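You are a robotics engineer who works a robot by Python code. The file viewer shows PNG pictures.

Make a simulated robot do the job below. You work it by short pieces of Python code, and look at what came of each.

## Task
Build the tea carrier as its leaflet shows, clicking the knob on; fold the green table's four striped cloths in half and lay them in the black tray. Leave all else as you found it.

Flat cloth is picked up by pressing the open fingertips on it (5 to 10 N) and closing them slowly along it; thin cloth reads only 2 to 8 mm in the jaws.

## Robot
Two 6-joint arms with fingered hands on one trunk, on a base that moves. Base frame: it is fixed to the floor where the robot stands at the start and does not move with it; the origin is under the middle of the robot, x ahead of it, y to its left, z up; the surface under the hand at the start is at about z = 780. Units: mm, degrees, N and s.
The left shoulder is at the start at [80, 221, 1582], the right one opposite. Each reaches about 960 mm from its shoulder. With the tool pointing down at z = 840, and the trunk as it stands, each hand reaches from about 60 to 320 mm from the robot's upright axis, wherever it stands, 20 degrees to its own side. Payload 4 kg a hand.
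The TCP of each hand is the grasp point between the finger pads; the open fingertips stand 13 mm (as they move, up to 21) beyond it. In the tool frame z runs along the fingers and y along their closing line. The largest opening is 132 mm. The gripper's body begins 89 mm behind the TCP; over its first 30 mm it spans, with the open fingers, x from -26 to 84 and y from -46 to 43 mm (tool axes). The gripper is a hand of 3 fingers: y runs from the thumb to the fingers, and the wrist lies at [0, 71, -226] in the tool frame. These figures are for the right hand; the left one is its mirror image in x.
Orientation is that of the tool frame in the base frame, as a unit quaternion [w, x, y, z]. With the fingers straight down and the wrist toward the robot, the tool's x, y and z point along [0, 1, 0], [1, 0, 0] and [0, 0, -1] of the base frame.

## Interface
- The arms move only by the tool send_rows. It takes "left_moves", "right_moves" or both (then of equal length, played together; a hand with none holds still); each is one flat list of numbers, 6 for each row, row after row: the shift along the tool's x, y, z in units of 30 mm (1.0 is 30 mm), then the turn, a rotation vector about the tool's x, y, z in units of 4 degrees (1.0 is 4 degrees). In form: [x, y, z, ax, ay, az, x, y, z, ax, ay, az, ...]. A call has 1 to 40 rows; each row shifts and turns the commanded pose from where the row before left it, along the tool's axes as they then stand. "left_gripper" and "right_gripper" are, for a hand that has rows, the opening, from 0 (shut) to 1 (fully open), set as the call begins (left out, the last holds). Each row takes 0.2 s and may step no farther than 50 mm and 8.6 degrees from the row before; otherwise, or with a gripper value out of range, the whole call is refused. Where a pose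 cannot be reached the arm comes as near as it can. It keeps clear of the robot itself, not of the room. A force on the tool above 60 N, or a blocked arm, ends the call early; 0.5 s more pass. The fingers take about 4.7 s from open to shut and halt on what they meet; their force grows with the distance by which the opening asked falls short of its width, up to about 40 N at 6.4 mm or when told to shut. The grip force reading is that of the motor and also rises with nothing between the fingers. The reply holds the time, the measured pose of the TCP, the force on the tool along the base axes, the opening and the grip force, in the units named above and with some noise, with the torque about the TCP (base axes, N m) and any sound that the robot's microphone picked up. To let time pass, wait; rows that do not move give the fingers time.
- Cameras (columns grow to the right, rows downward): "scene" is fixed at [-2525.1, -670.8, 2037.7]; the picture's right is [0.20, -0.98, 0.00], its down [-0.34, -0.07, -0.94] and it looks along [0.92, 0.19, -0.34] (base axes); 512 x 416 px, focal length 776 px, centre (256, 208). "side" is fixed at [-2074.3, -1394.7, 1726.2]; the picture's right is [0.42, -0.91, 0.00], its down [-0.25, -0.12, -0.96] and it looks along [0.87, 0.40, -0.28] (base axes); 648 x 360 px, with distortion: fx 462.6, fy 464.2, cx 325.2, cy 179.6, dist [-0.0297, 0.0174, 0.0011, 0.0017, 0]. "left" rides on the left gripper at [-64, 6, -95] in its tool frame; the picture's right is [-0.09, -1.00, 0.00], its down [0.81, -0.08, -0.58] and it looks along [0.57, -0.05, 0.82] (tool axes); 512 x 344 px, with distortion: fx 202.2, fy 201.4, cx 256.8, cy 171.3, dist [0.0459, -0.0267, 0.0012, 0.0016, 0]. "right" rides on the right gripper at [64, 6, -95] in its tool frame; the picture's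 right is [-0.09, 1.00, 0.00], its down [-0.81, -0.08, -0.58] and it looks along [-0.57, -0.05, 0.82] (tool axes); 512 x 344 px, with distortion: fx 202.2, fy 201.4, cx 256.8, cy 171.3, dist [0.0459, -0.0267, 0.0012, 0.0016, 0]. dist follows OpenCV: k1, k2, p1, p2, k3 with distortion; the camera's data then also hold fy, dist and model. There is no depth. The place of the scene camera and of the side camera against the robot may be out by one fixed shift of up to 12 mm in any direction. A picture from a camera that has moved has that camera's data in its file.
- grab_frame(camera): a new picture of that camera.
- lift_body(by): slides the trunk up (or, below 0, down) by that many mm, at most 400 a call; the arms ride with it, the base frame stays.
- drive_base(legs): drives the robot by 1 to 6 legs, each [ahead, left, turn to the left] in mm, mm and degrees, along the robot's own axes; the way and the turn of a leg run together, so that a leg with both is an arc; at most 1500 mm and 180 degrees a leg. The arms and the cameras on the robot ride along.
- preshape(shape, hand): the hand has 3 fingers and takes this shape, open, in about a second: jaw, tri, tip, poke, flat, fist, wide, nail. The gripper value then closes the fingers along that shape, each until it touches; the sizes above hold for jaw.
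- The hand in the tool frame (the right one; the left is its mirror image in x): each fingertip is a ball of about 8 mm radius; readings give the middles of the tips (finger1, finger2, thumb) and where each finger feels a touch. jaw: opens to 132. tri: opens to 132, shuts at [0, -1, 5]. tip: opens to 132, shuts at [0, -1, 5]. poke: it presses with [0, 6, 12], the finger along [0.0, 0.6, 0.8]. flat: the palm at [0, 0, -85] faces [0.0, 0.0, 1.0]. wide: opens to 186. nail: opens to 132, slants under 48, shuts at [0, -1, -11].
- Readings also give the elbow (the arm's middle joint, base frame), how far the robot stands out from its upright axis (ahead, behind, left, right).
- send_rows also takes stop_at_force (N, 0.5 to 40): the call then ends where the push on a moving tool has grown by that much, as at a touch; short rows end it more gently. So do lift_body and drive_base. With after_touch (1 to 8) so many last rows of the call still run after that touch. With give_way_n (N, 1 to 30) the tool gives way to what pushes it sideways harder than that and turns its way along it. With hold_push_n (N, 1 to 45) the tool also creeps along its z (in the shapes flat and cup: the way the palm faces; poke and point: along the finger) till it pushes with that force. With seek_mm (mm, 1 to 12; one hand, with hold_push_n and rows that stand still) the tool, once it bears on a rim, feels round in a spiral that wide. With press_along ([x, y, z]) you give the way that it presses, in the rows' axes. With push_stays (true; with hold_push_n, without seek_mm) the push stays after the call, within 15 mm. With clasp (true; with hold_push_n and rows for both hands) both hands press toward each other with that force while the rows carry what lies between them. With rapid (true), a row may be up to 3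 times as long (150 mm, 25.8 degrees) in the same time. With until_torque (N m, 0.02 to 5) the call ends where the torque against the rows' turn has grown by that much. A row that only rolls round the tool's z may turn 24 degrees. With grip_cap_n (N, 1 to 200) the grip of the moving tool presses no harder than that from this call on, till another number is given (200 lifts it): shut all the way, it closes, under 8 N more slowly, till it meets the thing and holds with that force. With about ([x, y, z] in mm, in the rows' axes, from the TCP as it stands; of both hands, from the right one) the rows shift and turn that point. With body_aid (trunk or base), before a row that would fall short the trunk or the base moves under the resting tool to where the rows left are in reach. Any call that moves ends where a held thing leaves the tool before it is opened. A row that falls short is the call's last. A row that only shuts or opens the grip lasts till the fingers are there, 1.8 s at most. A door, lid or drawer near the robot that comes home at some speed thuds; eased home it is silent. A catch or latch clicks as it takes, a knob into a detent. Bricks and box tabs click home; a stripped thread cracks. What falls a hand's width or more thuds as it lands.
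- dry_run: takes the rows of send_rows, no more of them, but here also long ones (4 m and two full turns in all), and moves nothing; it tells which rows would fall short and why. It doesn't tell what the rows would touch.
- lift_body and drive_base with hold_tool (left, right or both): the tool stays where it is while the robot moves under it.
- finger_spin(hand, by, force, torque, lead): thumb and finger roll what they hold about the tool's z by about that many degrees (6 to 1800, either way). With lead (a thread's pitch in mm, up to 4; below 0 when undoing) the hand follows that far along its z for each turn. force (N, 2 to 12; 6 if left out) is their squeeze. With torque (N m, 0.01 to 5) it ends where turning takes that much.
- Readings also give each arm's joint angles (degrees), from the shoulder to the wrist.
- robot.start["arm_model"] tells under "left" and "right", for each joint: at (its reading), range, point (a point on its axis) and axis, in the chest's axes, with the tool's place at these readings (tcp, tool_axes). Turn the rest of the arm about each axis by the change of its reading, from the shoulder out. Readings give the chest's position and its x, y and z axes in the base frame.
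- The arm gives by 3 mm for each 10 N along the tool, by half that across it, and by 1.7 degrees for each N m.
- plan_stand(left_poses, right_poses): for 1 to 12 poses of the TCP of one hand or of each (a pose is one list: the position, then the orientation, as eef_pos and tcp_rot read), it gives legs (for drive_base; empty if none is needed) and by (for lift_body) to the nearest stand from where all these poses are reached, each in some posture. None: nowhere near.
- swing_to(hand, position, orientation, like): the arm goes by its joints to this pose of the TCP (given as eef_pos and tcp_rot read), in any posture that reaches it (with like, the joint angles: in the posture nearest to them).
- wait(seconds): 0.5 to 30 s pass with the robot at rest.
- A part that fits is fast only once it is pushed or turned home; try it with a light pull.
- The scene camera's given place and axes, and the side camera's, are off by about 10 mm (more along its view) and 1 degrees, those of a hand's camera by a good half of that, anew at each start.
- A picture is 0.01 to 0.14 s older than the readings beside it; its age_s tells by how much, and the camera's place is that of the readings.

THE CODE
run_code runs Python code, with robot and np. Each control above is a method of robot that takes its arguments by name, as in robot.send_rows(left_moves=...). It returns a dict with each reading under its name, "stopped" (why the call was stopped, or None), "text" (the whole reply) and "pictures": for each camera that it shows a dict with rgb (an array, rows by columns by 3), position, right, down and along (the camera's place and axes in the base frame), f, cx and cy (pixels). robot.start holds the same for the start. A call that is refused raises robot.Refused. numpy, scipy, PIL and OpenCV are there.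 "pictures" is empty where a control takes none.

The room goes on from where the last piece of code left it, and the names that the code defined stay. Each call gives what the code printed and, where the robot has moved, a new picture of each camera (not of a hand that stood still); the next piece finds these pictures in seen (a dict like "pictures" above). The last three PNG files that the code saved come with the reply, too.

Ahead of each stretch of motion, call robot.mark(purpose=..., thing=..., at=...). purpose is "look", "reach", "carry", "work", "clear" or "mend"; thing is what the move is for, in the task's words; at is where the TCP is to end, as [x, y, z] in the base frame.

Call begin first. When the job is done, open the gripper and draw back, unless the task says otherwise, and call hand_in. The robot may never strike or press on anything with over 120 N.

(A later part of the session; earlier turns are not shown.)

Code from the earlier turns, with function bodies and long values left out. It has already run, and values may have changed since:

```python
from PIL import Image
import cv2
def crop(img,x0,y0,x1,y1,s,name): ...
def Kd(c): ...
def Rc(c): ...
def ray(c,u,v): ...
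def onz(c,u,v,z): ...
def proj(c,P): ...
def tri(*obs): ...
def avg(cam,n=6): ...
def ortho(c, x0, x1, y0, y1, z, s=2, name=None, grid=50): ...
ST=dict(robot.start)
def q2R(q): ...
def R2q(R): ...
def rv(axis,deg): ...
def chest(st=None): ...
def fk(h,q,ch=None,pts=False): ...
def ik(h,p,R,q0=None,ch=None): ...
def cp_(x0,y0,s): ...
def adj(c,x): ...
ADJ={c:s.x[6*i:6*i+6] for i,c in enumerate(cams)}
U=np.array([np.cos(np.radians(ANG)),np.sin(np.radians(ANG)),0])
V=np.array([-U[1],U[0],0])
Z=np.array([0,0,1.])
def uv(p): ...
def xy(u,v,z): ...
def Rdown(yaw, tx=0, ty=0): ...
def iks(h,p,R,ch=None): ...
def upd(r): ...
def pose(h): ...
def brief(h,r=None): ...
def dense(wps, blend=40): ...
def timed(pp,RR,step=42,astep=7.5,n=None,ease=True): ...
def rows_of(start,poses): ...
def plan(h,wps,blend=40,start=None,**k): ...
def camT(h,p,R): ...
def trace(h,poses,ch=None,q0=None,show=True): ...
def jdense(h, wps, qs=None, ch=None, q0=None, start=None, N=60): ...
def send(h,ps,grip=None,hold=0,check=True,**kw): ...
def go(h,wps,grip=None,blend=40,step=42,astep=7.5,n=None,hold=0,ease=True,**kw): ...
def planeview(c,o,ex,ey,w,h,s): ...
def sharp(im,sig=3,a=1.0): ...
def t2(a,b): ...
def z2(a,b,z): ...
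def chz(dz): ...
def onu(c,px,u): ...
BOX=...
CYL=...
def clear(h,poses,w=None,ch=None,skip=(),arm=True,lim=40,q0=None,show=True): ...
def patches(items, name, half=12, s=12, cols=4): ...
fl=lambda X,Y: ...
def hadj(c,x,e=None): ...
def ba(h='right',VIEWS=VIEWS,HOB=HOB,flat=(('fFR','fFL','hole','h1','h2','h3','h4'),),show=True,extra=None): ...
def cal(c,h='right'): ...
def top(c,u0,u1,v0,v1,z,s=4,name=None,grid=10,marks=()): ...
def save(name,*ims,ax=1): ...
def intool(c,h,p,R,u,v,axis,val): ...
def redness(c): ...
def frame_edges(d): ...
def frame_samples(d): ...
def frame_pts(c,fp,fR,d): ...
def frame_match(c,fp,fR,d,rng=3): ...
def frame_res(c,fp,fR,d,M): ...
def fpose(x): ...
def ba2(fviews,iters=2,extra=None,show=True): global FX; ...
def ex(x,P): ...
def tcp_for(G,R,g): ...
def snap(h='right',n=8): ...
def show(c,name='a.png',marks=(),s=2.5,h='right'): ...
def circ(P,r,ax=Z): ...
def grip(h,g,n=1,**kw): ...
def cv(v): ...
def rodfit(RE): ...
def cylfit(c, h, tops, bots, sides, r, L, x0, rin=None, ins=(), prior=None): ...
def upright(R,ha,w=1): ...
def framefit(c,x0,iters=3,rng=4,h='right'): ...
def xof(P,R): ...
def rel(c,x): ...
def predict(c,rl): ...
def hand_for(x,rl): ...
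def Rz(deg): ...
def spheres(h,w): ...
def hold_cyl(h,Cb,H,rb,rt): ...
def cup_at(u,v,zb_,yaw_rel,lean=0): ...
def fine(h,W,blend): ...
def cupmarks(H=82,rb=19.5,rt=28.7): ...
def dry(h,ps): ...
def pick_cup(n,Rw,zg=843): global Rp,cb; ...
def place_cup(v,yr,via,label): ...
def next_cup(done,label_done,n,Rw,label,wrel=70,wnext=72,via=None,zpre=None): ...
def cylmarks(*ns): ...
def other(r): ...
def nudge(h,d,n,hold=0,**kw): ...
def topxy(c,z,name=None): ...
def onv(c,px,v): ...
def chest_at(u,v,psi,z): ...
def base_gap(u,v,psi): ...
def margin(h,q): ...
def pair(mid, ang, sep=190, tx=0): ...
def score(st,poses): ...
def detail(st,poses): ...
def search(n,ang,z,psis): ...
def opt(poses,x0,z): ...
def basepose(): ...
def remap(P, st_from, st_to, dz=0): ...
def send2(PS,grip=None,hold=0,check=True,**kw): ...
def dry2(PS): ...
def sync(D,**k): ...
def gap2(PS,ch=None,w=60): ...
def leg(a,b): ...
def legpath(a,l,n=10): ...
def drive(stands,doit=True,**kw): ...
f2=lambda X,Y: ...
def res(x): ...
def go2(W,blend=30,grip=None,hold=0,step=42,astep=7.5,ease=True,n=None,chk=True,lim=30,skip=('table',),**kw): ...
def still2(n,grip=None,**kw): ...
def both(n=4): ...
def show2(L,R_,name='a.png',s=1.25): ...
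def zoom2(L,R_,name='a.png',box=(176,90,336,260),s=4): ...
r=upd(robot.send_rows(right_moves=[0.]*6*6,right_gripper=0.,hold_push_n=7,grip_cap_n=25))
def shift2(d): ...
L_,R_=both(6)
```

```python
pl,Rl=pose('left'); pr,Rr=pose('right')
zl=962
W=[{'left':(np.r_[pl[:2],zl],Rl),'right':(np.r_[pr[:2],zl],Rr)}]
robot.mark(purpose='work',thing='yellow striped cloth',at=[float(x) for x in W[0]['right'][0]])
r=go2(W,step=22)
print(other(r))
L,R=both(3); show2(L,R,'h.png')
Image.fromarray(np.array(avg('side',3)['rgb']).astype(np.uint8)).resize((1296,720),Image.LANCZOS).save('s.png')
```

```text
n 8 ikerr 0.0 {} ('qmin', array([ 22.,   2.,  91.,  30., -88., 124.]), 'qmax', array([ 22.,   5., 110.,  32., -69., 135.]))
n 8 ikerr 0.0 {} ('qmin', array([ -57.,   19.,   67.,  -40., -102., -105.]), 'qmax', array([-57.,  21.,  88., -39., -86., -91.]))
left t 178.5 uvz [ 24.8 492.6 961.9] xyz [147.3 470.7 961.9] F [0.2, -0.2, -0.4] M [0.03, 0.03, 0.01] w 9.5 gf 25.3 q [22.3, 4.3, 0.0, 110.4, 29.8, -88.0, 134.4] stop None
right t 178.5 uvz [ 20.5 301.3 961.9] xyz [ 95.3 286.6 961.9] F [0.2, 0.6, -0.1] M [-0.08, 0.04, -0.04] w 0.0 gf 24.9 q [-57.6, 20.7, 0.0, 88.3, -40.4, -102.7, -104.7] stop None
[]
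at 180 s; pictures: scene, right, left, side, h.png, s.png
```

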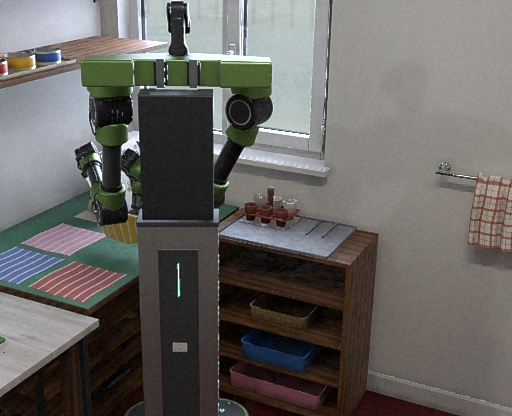

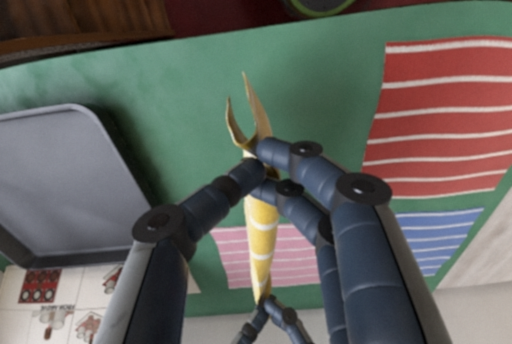

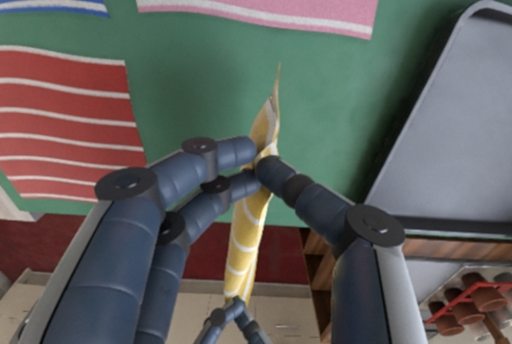

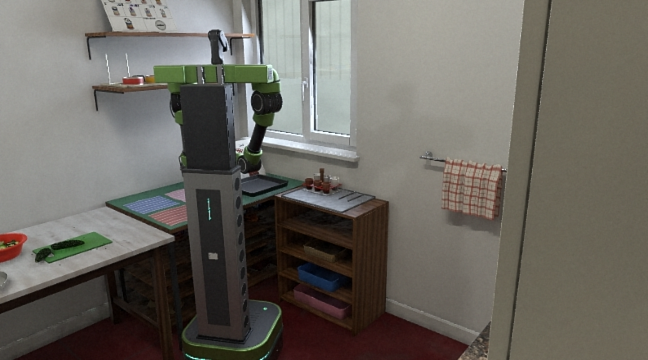

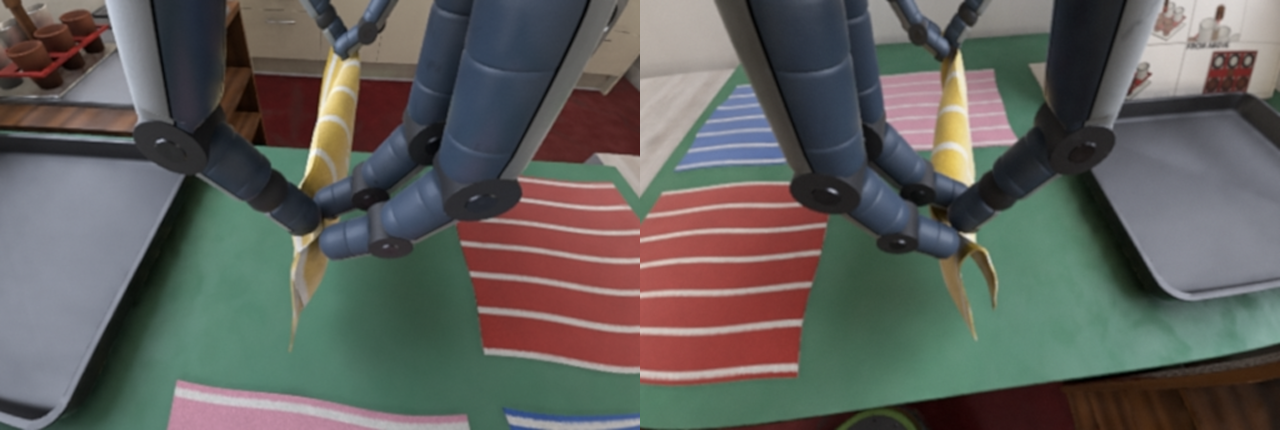

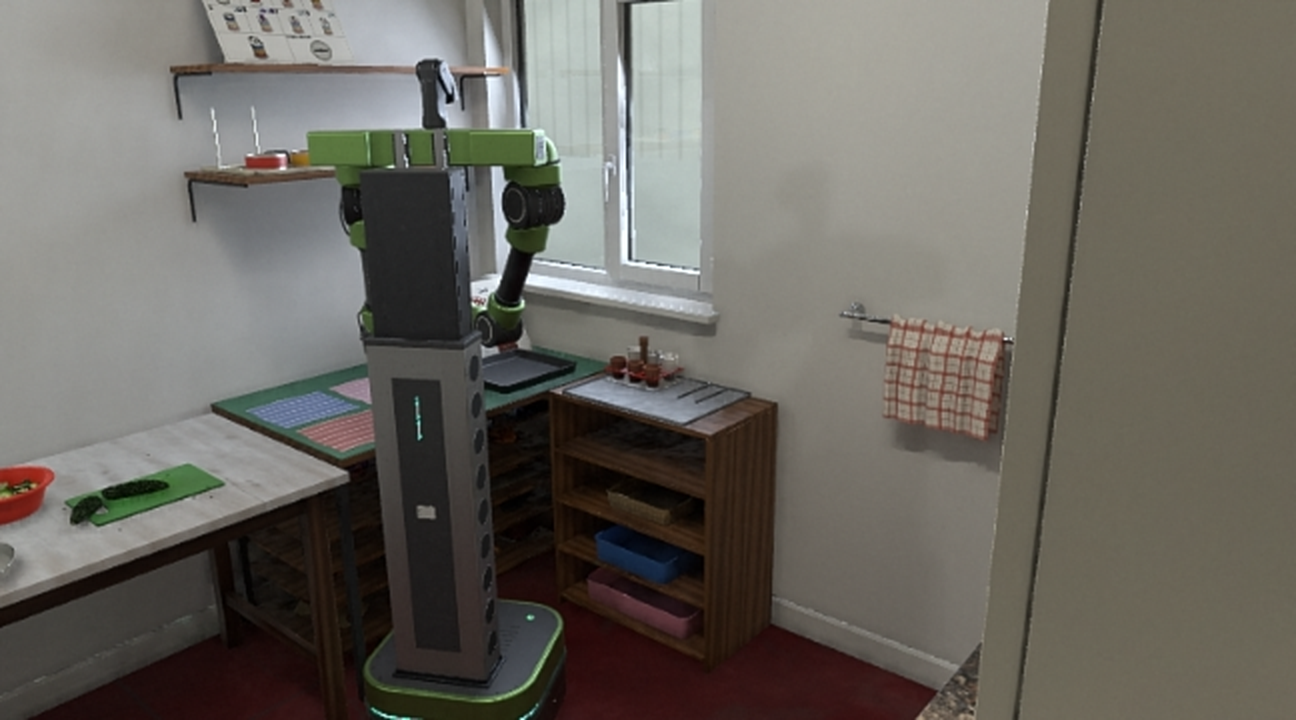

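```python
L,R=both(8)
def cropz(c,box,s):
    x0,y0,x1,y1=box; im=np.clip(np.array(c['rgb']),0,255).astype(np.uint8)[y0:y1,x0:x1]
    im=cv2.resize(im,None,fx=s,fy=s,interpolation=cv2.INTER_CUBIC)
    for x in range((x0//10+1)*10,x1,10): cv2.putText(im,str(x),(int((x-x0+.5)*s)-10,10),0,0.35,(255,255,0),1); cv2.line(im,(int((x-x0+.5)*s),12),(int((x-x0+.5)*s),18),(255,255,0),1)
    for y in range((y0//10+1)*10,y1,10): cv2.putText(im,str(y),(0,int((y-y0+.5)*s)+4),0,0.35,(255,255,0),1); cv2.line(im,(24,int((y-y0+.5)*s)),(30,int((y-y0+.5)*s)),(255,255,0),1)
    return im
Image.fromarray(np.hstack([cropz(L,(225,50,315,190),6),cropz(R,(205,50,295,190),6)])).save('a.png')
S=avg('scene',8)
Image.fromarray(cropz(S,(70,170,170,260),8)).save('b.png')
```

```text
at 180 s; pictures: a.png, b.png
```

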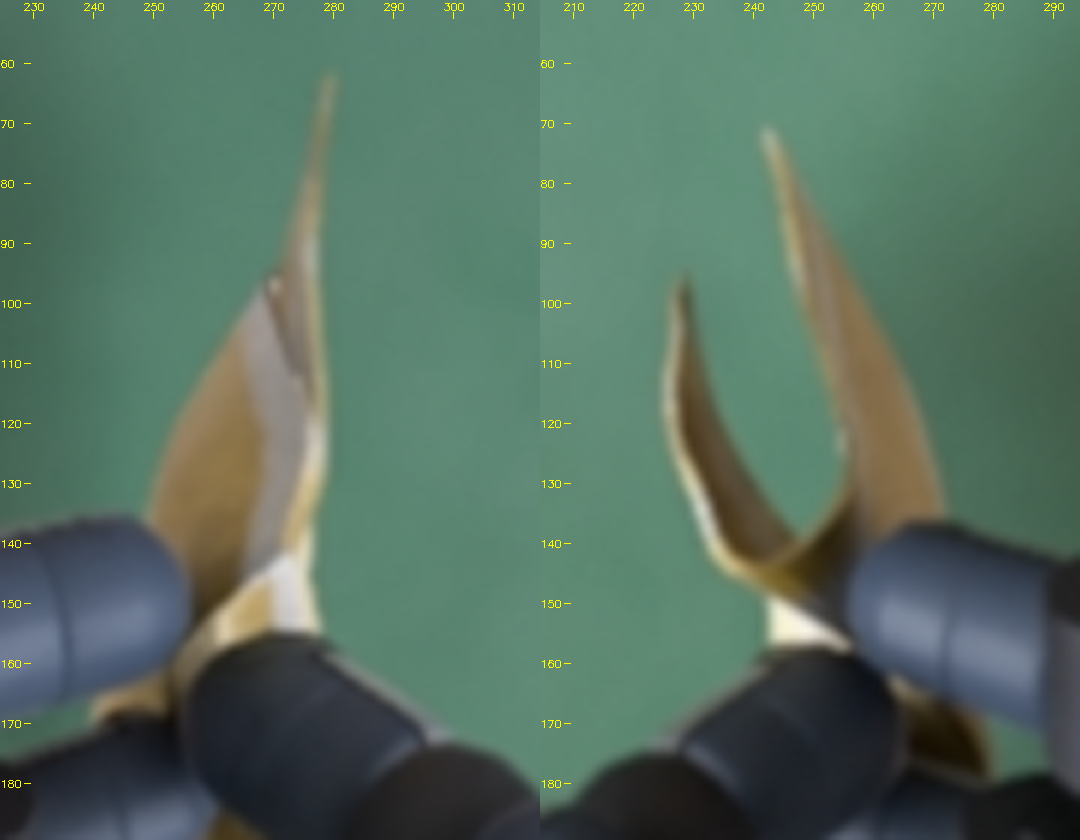

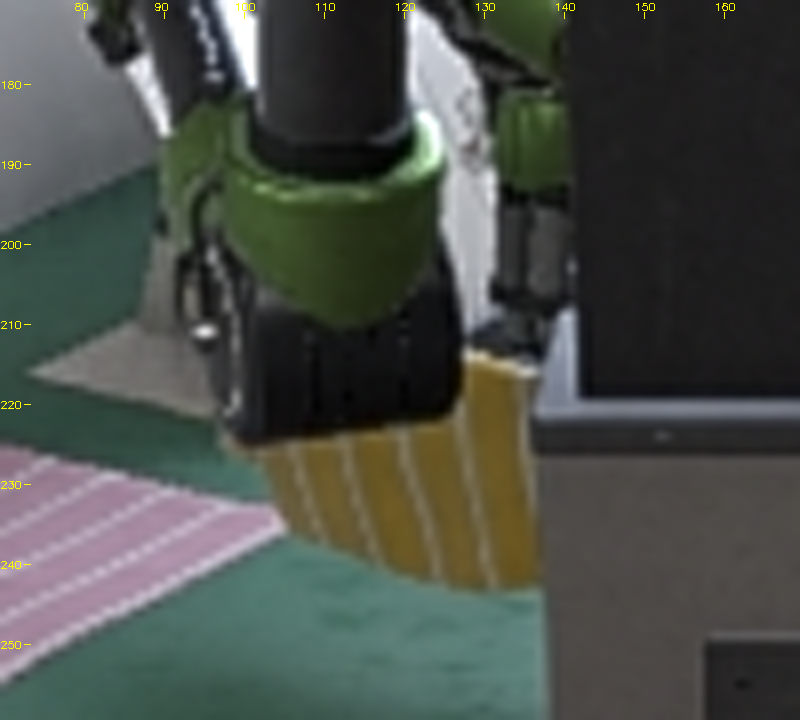

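```python
for h,c,pts in(('left',L,[(280,61),(270,95),(272,141)]),('right',R,[(243,70),(229,95),(240,146)])):
    cc=cal(c,h); p=pose(h)[0]-5*Z
    for px in pts:
        o,r_=ray(cc,*px)
        out=[]
        for D in ((115,130,145) if px[1]<120 else (25,32,40)):
            b=r_@(o-p); q=b*b-((o-p)@(o-p)-D*D)
            if q<0: out.append(None); continue
            t=-b+np.sqrt(q); out.append(uv(o+t*r_))
        print(h,px,out)
Sc=adj(S,ADJ['scene'])
for px in [(96.5,223.5),(102,227),(105,235.5),(110,238),(116,240.5),(124,242.5),(131,243),(136,243),(106.5,225),(112.5,224),(120,223),(127.5,222),(135,216)]:
    o,r_=ray(Sc,*px); t=(15-o@U)/(r_@U); print(px,uv(o+t*r_))
im=planeview(Sc,xy(15,620,1000),-V,-Z,450,230,2.5); Image.fromarray(im).save('a.png')
```

```text
left (280, 61) [array([ 45. , 535.3, 852.1]), array([ 46.7, 533.5, 835.5]), array([ 48.3, 531.8, 819.3])]
left (270, 95) [array([ 40. , 503.9, 843.5]), array([ 41.1, 500.1, 828.2]), array([ 42.2, 496.3, 813. ])]
left (272, 141) [array([ 37.8, 498.7, 936.5]), array([ 38.7, 494.7, 928.2]), array([ 39.7, 490.6, 919.8])]
right (243, 70) [array([ 24.1, 264.1, 848.1]), array([ 25.1, 266.5, 831.7]), array([ 26.1, 268.8, 815.7])]
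right (229, 95) [array([ 41.8, 285.1, 845.1]), array([ 44.1, 288.8, 829.7]), array([ 46.3, 292.5, 814.5])]
right (240, 146) [array([ 28.4, 297.9, 933.4]), array([ 29.4, 301.6, 926.2]), array([ 30.5, 305.6, 918.4])]
(96.5, 223.5) [ 15.  515.1 879.1]
(102, 227) [ 15.  489.1 869.2]
(105, 235.5) [ 15.  476.8 835.3]
(110, 238) [ 15.  453.1 829.4]
(116, 240.5) [ 15.  424.7 824.4]
(124, 242.5) [ 15.  386.9 823.6]
(131, 243) [ 15.  353.8 828.3]
(136, 243) [ 15.  330.2 833.1]
(106.5, 225) [ 15.  466.7 882.1]
(112.5, 224) [ 15.  437.5 891.9]
(120, 223) [ 15.  401.4 903.1]
(127.5, 222) [ 15.  365.9 914.1]
(135, 216) [ 15.  329.7 945.7]
at 180 s; pictures: a.png
```

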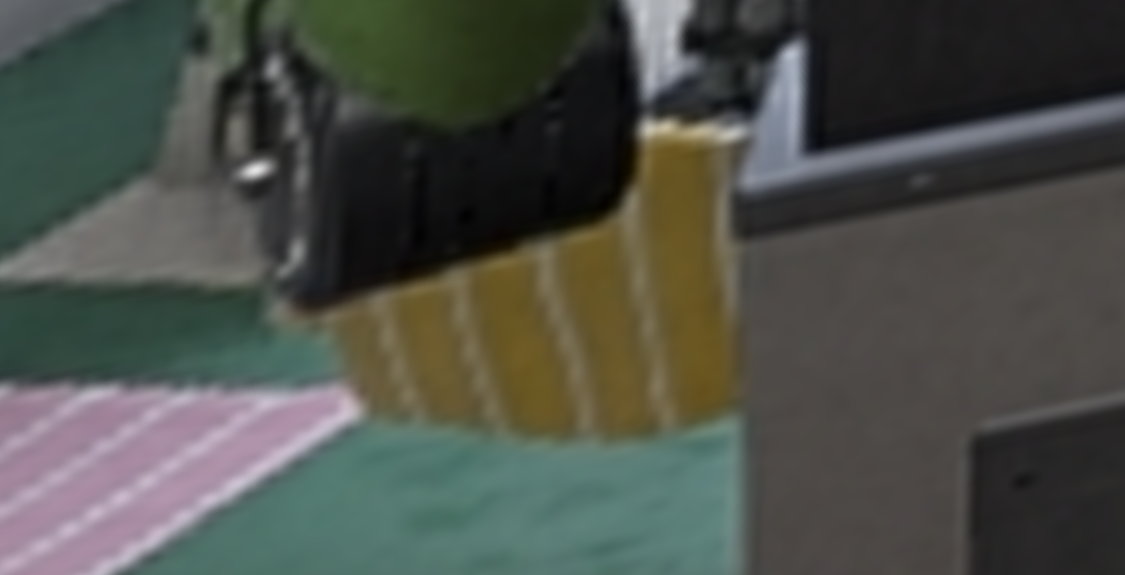

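```python
print(BOX); print(CYL)
BOX.pop('btray',None)
BOX['rimN']=((207,280,780),(217,600,812)); BOX['rimF']=((547,280,780),(557,600,812))
BOX['rimR']=((207,280,780),(557,290,812)); BOX['rimL']=((207,590,780),(557,600,812))
poses=[pair(xy(408,445,950),187,191),pair(xy(268,430,818),187,191),pair(xy(360,455,795),194,190),pair(xy(364,430,800),180,190),pair(xy(350,440,905),187,190)]
for x0 in [(-40,60,35),(-90,40,30)]:
    x,s=opt(poses,np.array(x0,float),1452); print(x.round(),round(s,1),base_gap(*x))
detail((*x,1452),poses)
```

```text
{'wall': ([709, -2000, 0], [900, 2000, 2500]), 'sill': ([657, -195, 1000], [720, 1000, 1032]), 'shelf': ([332, -438, 0], [700, 220, 780]), 'table': ([-422, 230, 0], [709, 1010, 779]), 'btray': ([208, 283, 779], [556, 600, 812]), 'leaf': ([233, 690, 900], [640, 790, 1045]), 'leaf2': ([233, 650, 850], [640, 790, 900]), 'leaf3': ([233, 615, 779], [640, 790, 850]), 'frame': ([524, -76, 789], [685, 142, 829]), 'wshelf': ([-400, 640, 1440], [709, 1020, 1500]), 'lwall': ([-1500, 1000, 0], [900, 1100, 2500]), 'wtable': ([-1800, 172, 0], [-435, 1000, 762])}
{'rod': (604.5, 33.1, 7, 923), 'B2': (649, 33, 29, 871), 'B1': (648.9, 106.4, 29, 871), 'B3': (649.2, -40, 29, 871), 'F2': (np.float64(561.5373704017142), np.float64(33.77672048685832), 29, 858), 'F3': (np.float64(560.3854740305428), np.float64(-40.255183651553786), 29, 858), 'F1': (np.float64(560.7600459938669), np.float64(106.27755475098898), 29, 858), 'tubeon': (604.5, 33.1, 11.5, 905), 'knobon': (604.5, 33.1, 14.5, 935)}
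[  0. -20.  47.] 22.0 42.157945132645864
[-50. -40.  42.] 22.0 92.29575375285913
   right [419.6 350.2 950. ] [ -26.   24.   80.  -34.  -84. -121.] 0
   right [279.6 335.2 818. ] [-41.  16.  70. -39. -78. -98.] 0
   right [383.  362.8 795. ] [ -30.   26.   52.  -39.  -60. -107.] 0
   right [364. 335. 800.] [-32.  22.  59. -40. -73. -96.] 0
   right [361.6 345.7 905. ] [ -32.   20.   79.  -37.  -83. -113.] 0
   left [396.4 539.8 950. ] [ -5.  34.  64.  21. -64. 146.] 0
   left [256.4 524.8 818. ] [  4.  15.  72.  29. -57. 132.] 0
   left [337.  547.2 795. ] [ -1.  30.  44.  26. -41. 138.] 0
   left [364. 525. 800.] [ -3.  34.  38.  35. -45. 122.] 0
   left [338.4 534.3 905. ] [ -2.  25.  71.  23. -63. 142.] 0
at 180 s; pictures: none, as the robot has not moved
```

```python
TS=(-50,-40,42)
robot.mark(purpose='carry',thing='yellow striped cloth to the black tray',at=[float(x) for x in pair(xy(268,430,820),187,191)['right'][0]])
drive([TS])
W=[pair(xy(230,448,975),190,191),pair(xy(330,440,972),187,191),pair(xy(402,430,945),187,191)]
r=go2(W,blend=60,step=30)
print(other(r))
L,R=both(3); show2(L,R,'h.png')
```

```text
legs [[175.6, -116.3, 14.0]] base gap 92
n 10 ikerr 0 {} 
n 10 ikerr 0 {} 
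base [-53.6 -40.8  41.9] []
left t 183.0 uvz [ 98.2 550.9 962.2] xyz [233.  508.8 962.2] F [0.3, 0.3, 0.7] M [-0.05, 0.07, 0.0] w 9.5 gf 25.3 q [22.4, 4.3, 0.0, 110.4, 29.8, -88.0, 134.4] stop None
right t 183.0 uvz [139.7 364.3 962.2] xyz [226.5 317.7 962.2] F [0.3, 0.5, 0.3] M [-0.06, 0.09, 0.0] w 0.0 gf 25.2 q [-57.6, 20.7, 0.0, 88.3, -40.5, -102.7, -104.7] stop None
n 12 ikerr 0.0 {} ('qmin', array([ -6.,   6.,  68.,  20., -87., 136.]), 'qmax', array([ 20.,  31., 109.,  29., -65., 148.]))
n 12 ikerr 0.0 {} ('qmin', array([ -56.,   19.,   84.,  -40., -102., -122.]), 'qmax', array([ -26.,   21.,   92.,  -34.,  -84., -106.]))
left t 186.8 uvz [391.5 524.8 945.6] xyz [510.4 410.1 945.6] F [-0.6, 0.1, 0.1] M [-0.03, -0.09, 0.01] w 9.5 gf 24.9 q [-5.9, 30.4, 0.0, 70.3, 19.7, -65.4, 148.7] stop None
right t 186.8 uvz [414.8 335.2 944.9] xyz [485.5 220.7 944.9] F [-0.8, 0.8, 0.6] M [-0.1, -0.08, 0.0] w 0.0 gf 25.2 q [-26.7, 20.9, 0.0, 85.1, -34.5, -85.2, -122.0] stop None
[]
at 187 s; pictures: scene, right, left, side, h.png
```

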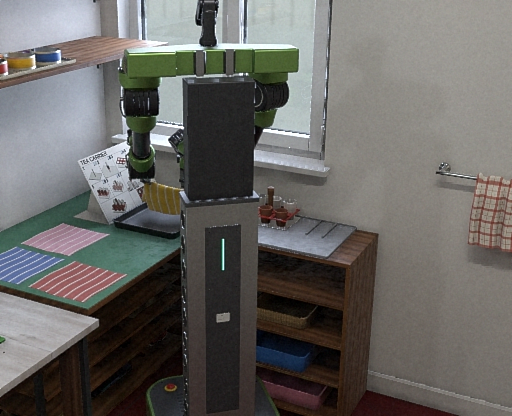

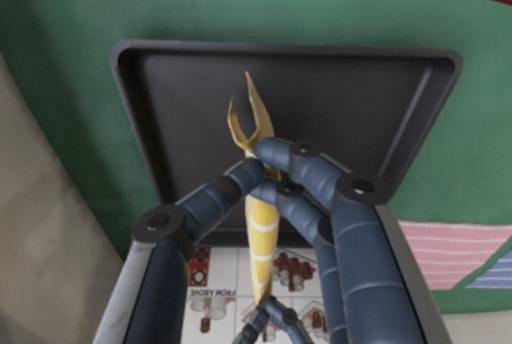

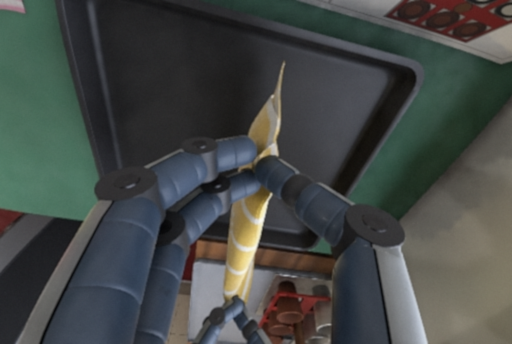

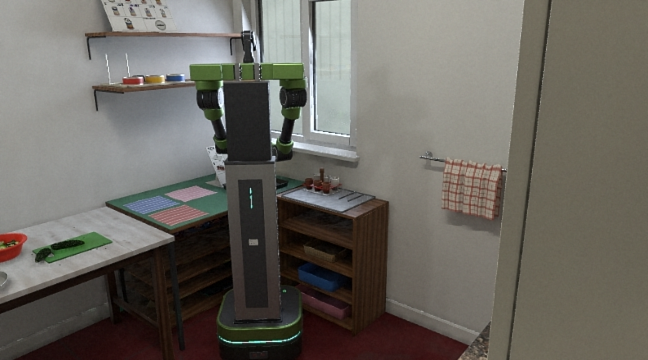

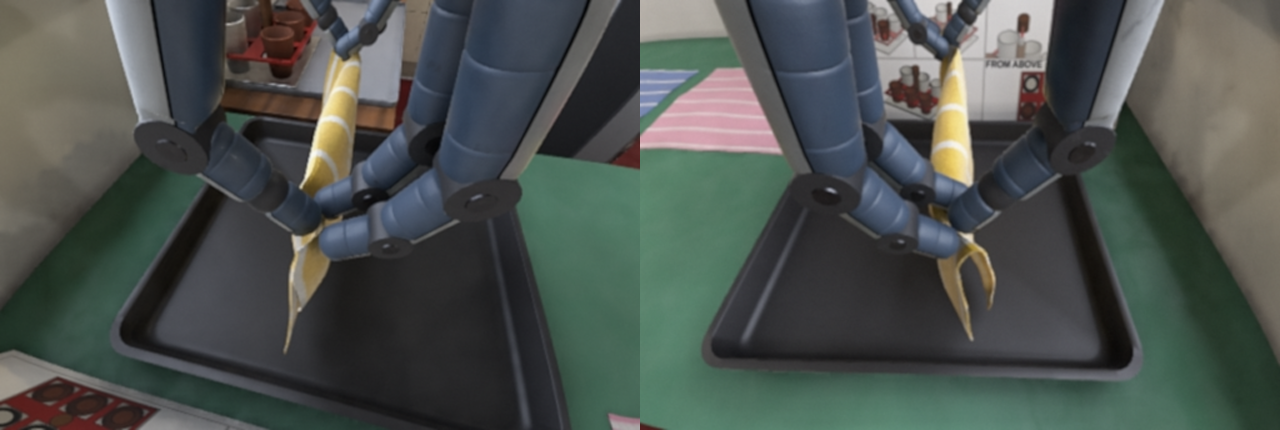

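```python
W=[pair(xy(388,430,920),187,191),pair(xy(360,430,902),187,191),pair(xy(320,430,872),187,191)]
r=go2(W,blend=25,step=16)
print(other(r))
L,R=both(3); show2(L,R,'h.png')
S=avg('scene',6); Image.fromarray(cropz(S,(100,160,200,250),8)).save('b.png')
```

```text
n 9 ikerr 0.0 {} ('qmin', array([ -6.,  19.,  69.,  20., -64., 140.]), 'qmax', array([ -0.,  30.,  75.,  24., -62., 148.]))
n 9 ikerr 0.0 {} ('qmin', array([ -36.,   16.,   79.,  -38.,  -84., -121.]), 'qmax', array([ -27.,   21.,   84.,  -35.,  -82., -109.]))
left t 189.7 uvz [308.7 525.7 870.8] xyz [430.5 431.7 870.8] F [0.3, 0.4, -0.5] M [-0.07, 0.05, 0.0] w 9.5 gf 24.8 q [-0.1, 19.1, 0.0, 75.2, 24.6, -61.9, 139.7] stop None
right t 189.7 uvz [331.4 335.6 871.9] xyz [404.9 241.9 871.9] F [1.0, 0.3, 1.1] M [-0.02, 0.2, 0.01] w 0.0 gf 24.8 q [-35.9, 15.8, 0.0, 80.1, -38.0, -82.0, -108.3] stop None
[]
at 190 s; pictures: scene, right, left, side, h.png, b.png
```

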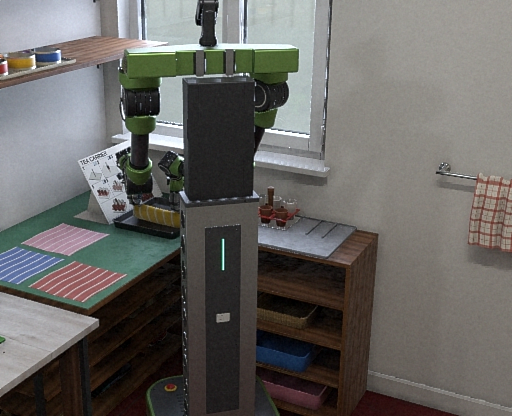

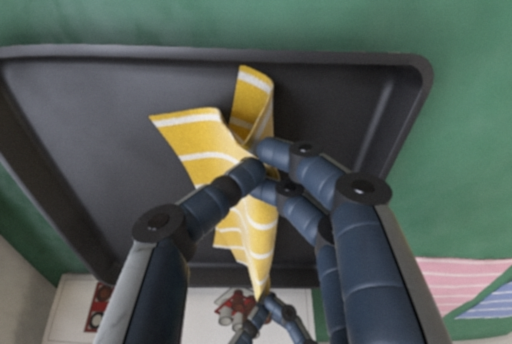

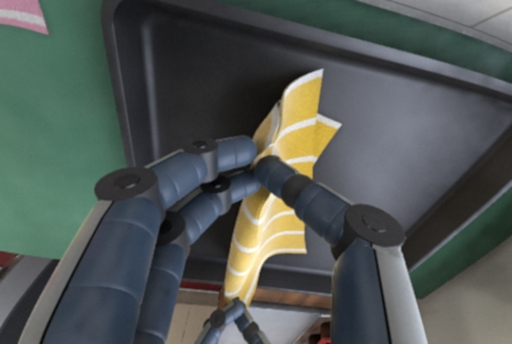

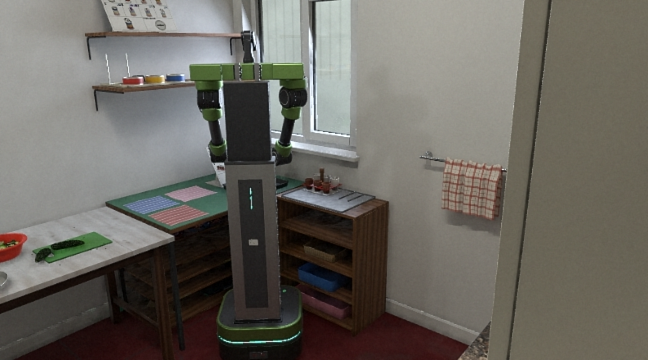

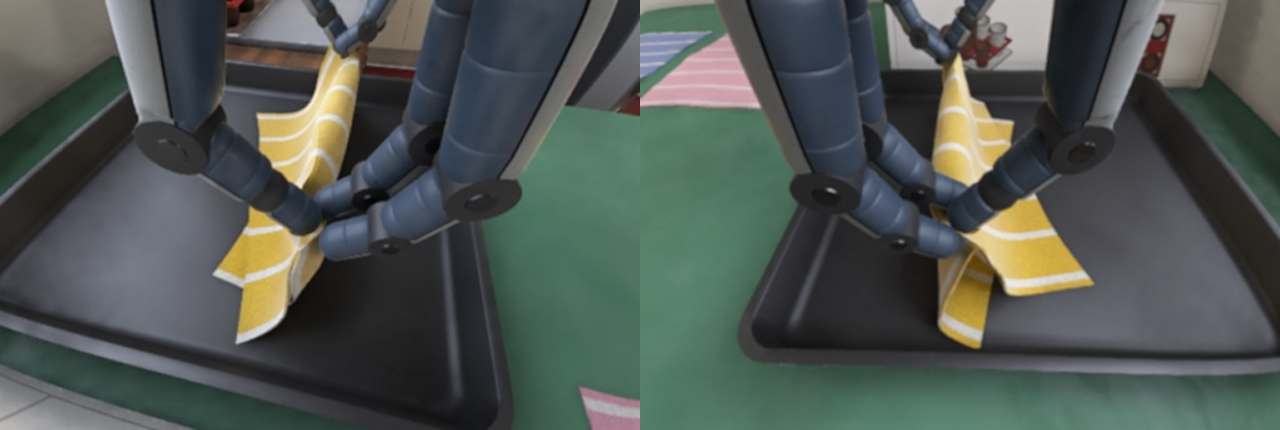

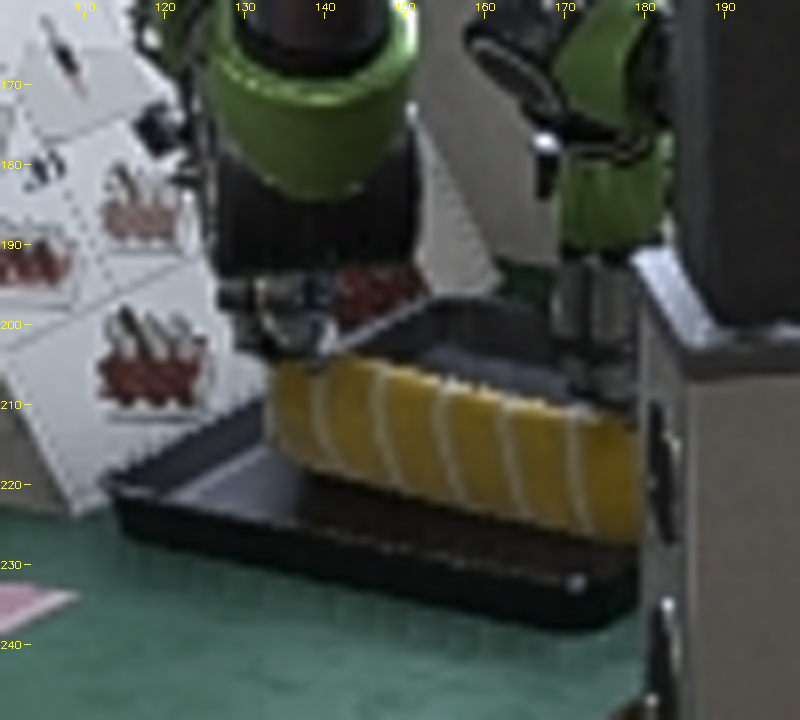

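```python
L,R=both(6)
a=top(cal(L,'left'),200,560,270,610,784.5,s=2.2,grid=20); b=top(cal(R,'right'),200,560,270,610,784.5,s=2.2,grid=20)
save('a.png',a,b)
for h,c,pts in(('left',L,[(322,68),(342,124),(306,253)]),('right',R,[(241,65),(149,116),(213,247)])):
    for px in pts: print(h,px,uv(onz(cal(c,h),*px,785)))
```

```text
left (322, 68) [354.7 575.1 785. ]
left (342, 124) [391.1 535.3 785. ]
left (306, 253) [428.7 335.5 785. ]
right (241, 65) [342.  292.6 785. ]
right (149, 116) [427.1 336.5 785. ]
right (213, 247) [389.7 538.9 785. ]
at 190 s; pictures: a.png
```

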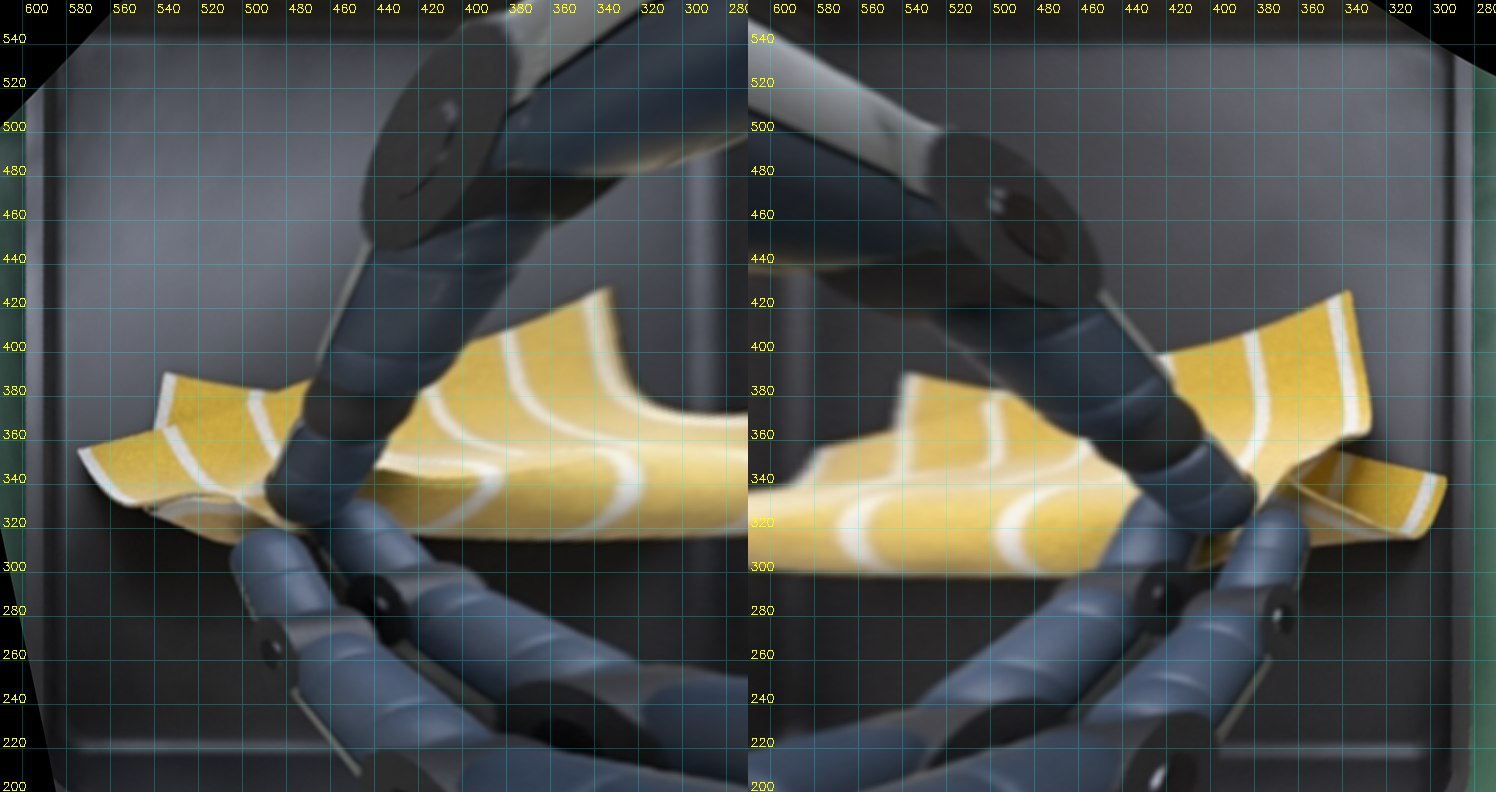

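```python
W=[pair(xy(295,426,845),186,191),pair(xy(272,422,818),185,191)]
r=go2(W,blend=25,step=16)
print(other(r))
L,R=both(3); show2(L,R,'h.png')
```

```text
n 7 ikerr 0.0 {'rimN': (17, 'f', 6)} ('qmin', array([ -0.,  14.,  73.,  25., -61., 131.]), 'qmax', array([  3.,  19.,  74.,  29., -58., 139.]))
n 7 ikerr 0.0 {'rimR': (16, 'ftip', 6)} ('qmin', array([ -41.,   15.,   72.,  -40.,  -82., -108.]), 'qmax', array([-36.,  16.,  79., -38., -80., -97.]))
left t 191.5 uvz [263.1 516.8 818.8] xyz [384.1 434.5 818.8] F [0.3, 0.3, 0.3] M [-0.05, 0.07, 0.0] w 9.5 gf 25.4 q [3.1, 13.8, 0.0, 74.1, 29.2, -58.7, 131.1] stop None
right t 191.5 uvz [280.  327.3 818.2] xyz [353.  246.8 818.2] F [0.4, 0.8, 0.9] M [-0.1, 0.1, 0.0] w 0.0 gf 24.8 q [-41.8, 14.6, 0.0, 72.8, -39.7, -80.9, -96.8] stop None
[]
at 192 s; pictures: scene, right, left, side, h.png
```

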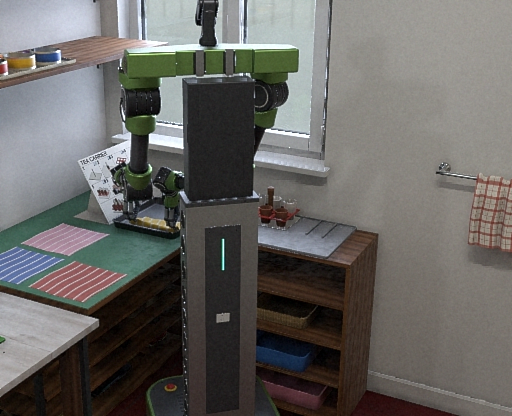

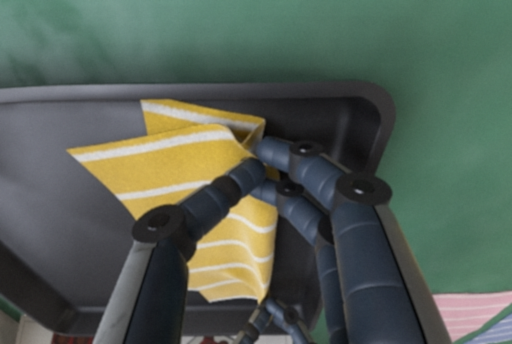

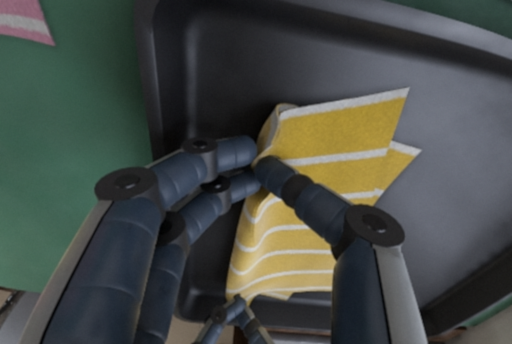

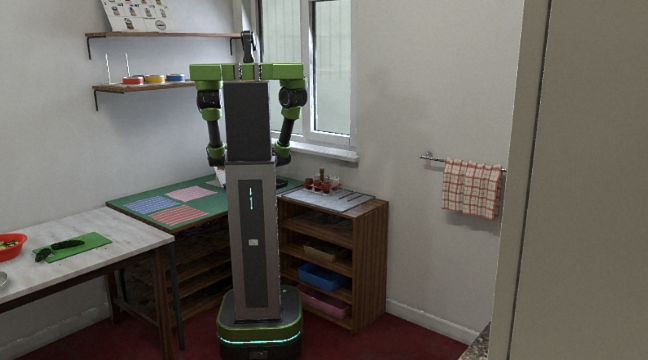

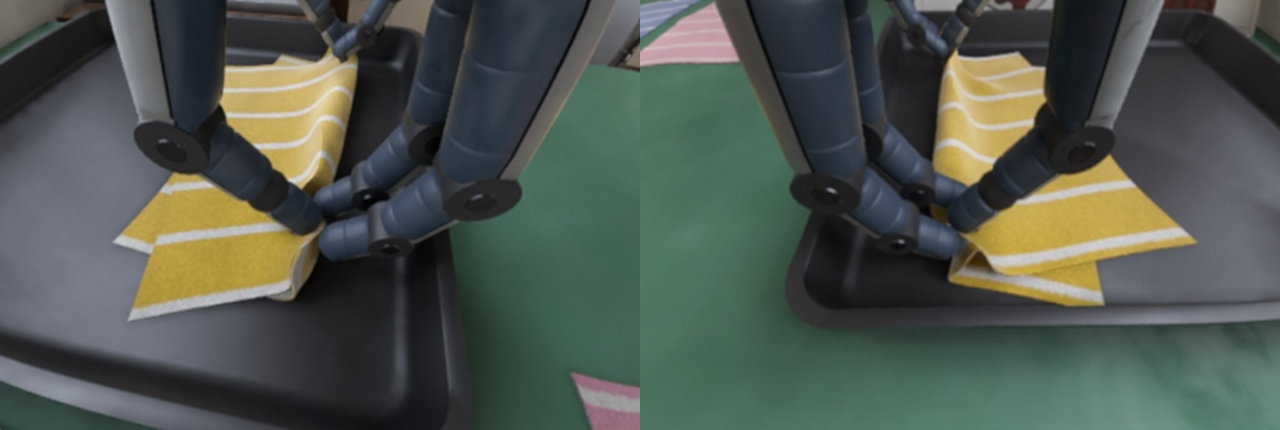

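```python
robot.mark(purpose='mend',thing='yellow striped cloth: corners of the upper layer',at=[float(x) for x in pair(xy(345,440,860),195,200)['right'][0]])
r=still2(4,grip=44/132)
W=[pair(xy(280,424,850),187,193),pair(xy(345,440,865),195,200)]
r=go2(W,blend=20,step=20)
L,R=both(6); show2(L,R,'h.png')
a=top(cal(L,'left'),200,480,270,610,785,s=2.2,grid=20); b=top(cal(R,'right'),200,480,270,610,785,s=2.2,grid=20)
save('a.png',a,b)
```

```text
left t 193.1 uvz [263.1 517.  818.9] xyz [384.2 434.6 818.9] F [0.3, 0.2, 0.2] M [-0.03, 0.06, -0.01] w 44.5 gf 0.0 q [3.1, 13.8, 0.0, 74.1, 29.2, -58.8, 131.1] stop None
right t 193.1 uvz [280.  327.2 818.2] xyz [353.  246.7 818.2] F [0.3, 0.7, 1.0] M [-0.1, 0.09, 0.0] w 42.8 gf 0.1 q [-41.8, 14.6, 0.0, 72.8, -39.6, -80.9, -96.9] stop None
[]
n 8 ikerr 0.0 {'rimN': (9, 'ftip', 0)} ('qmin', array([ -1.,  14.,  70.,  20., -61., 132.]), 'qmax', array([  3.,  22.,  77.,  29., -56., 149.]))
n 8 ikerr 0.0 {'rimN': (26, 'f', 0), 'rimR': (16, 'ftip', 0)} ('qmin', array([ -41.,   14.,   74.,  -39.,  -82., -118.]), 'qmax', array([-31.,  18.,  78., -35., -73., -99.]))
left t 195.3 uvz [319.5 536.1 864.7] xyz [443.5 439.  864.7] F [-0.1, -0.5, 0.0] M [0.07, -0.01, 0.02] w 44.5 gf 0.0 q [-1.1, 21.0, 0.0, 71.4, 19.5, -57.0, 148.5] stop None
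right t 195.3 uvz [371.6 343.2 865.3] xyz [445.7 239.2 865.3] F [-0.7, 1.2, 0.0] M [-0.19, -0.09, -0.02] w 42.8 gf 0.0 q [-31.0, 17.7, 0.0, 76.3, -34.7, -73.5, -118.1] stop None
at 195 s; pictures: scene, right, left, side, h.png, a.png
```

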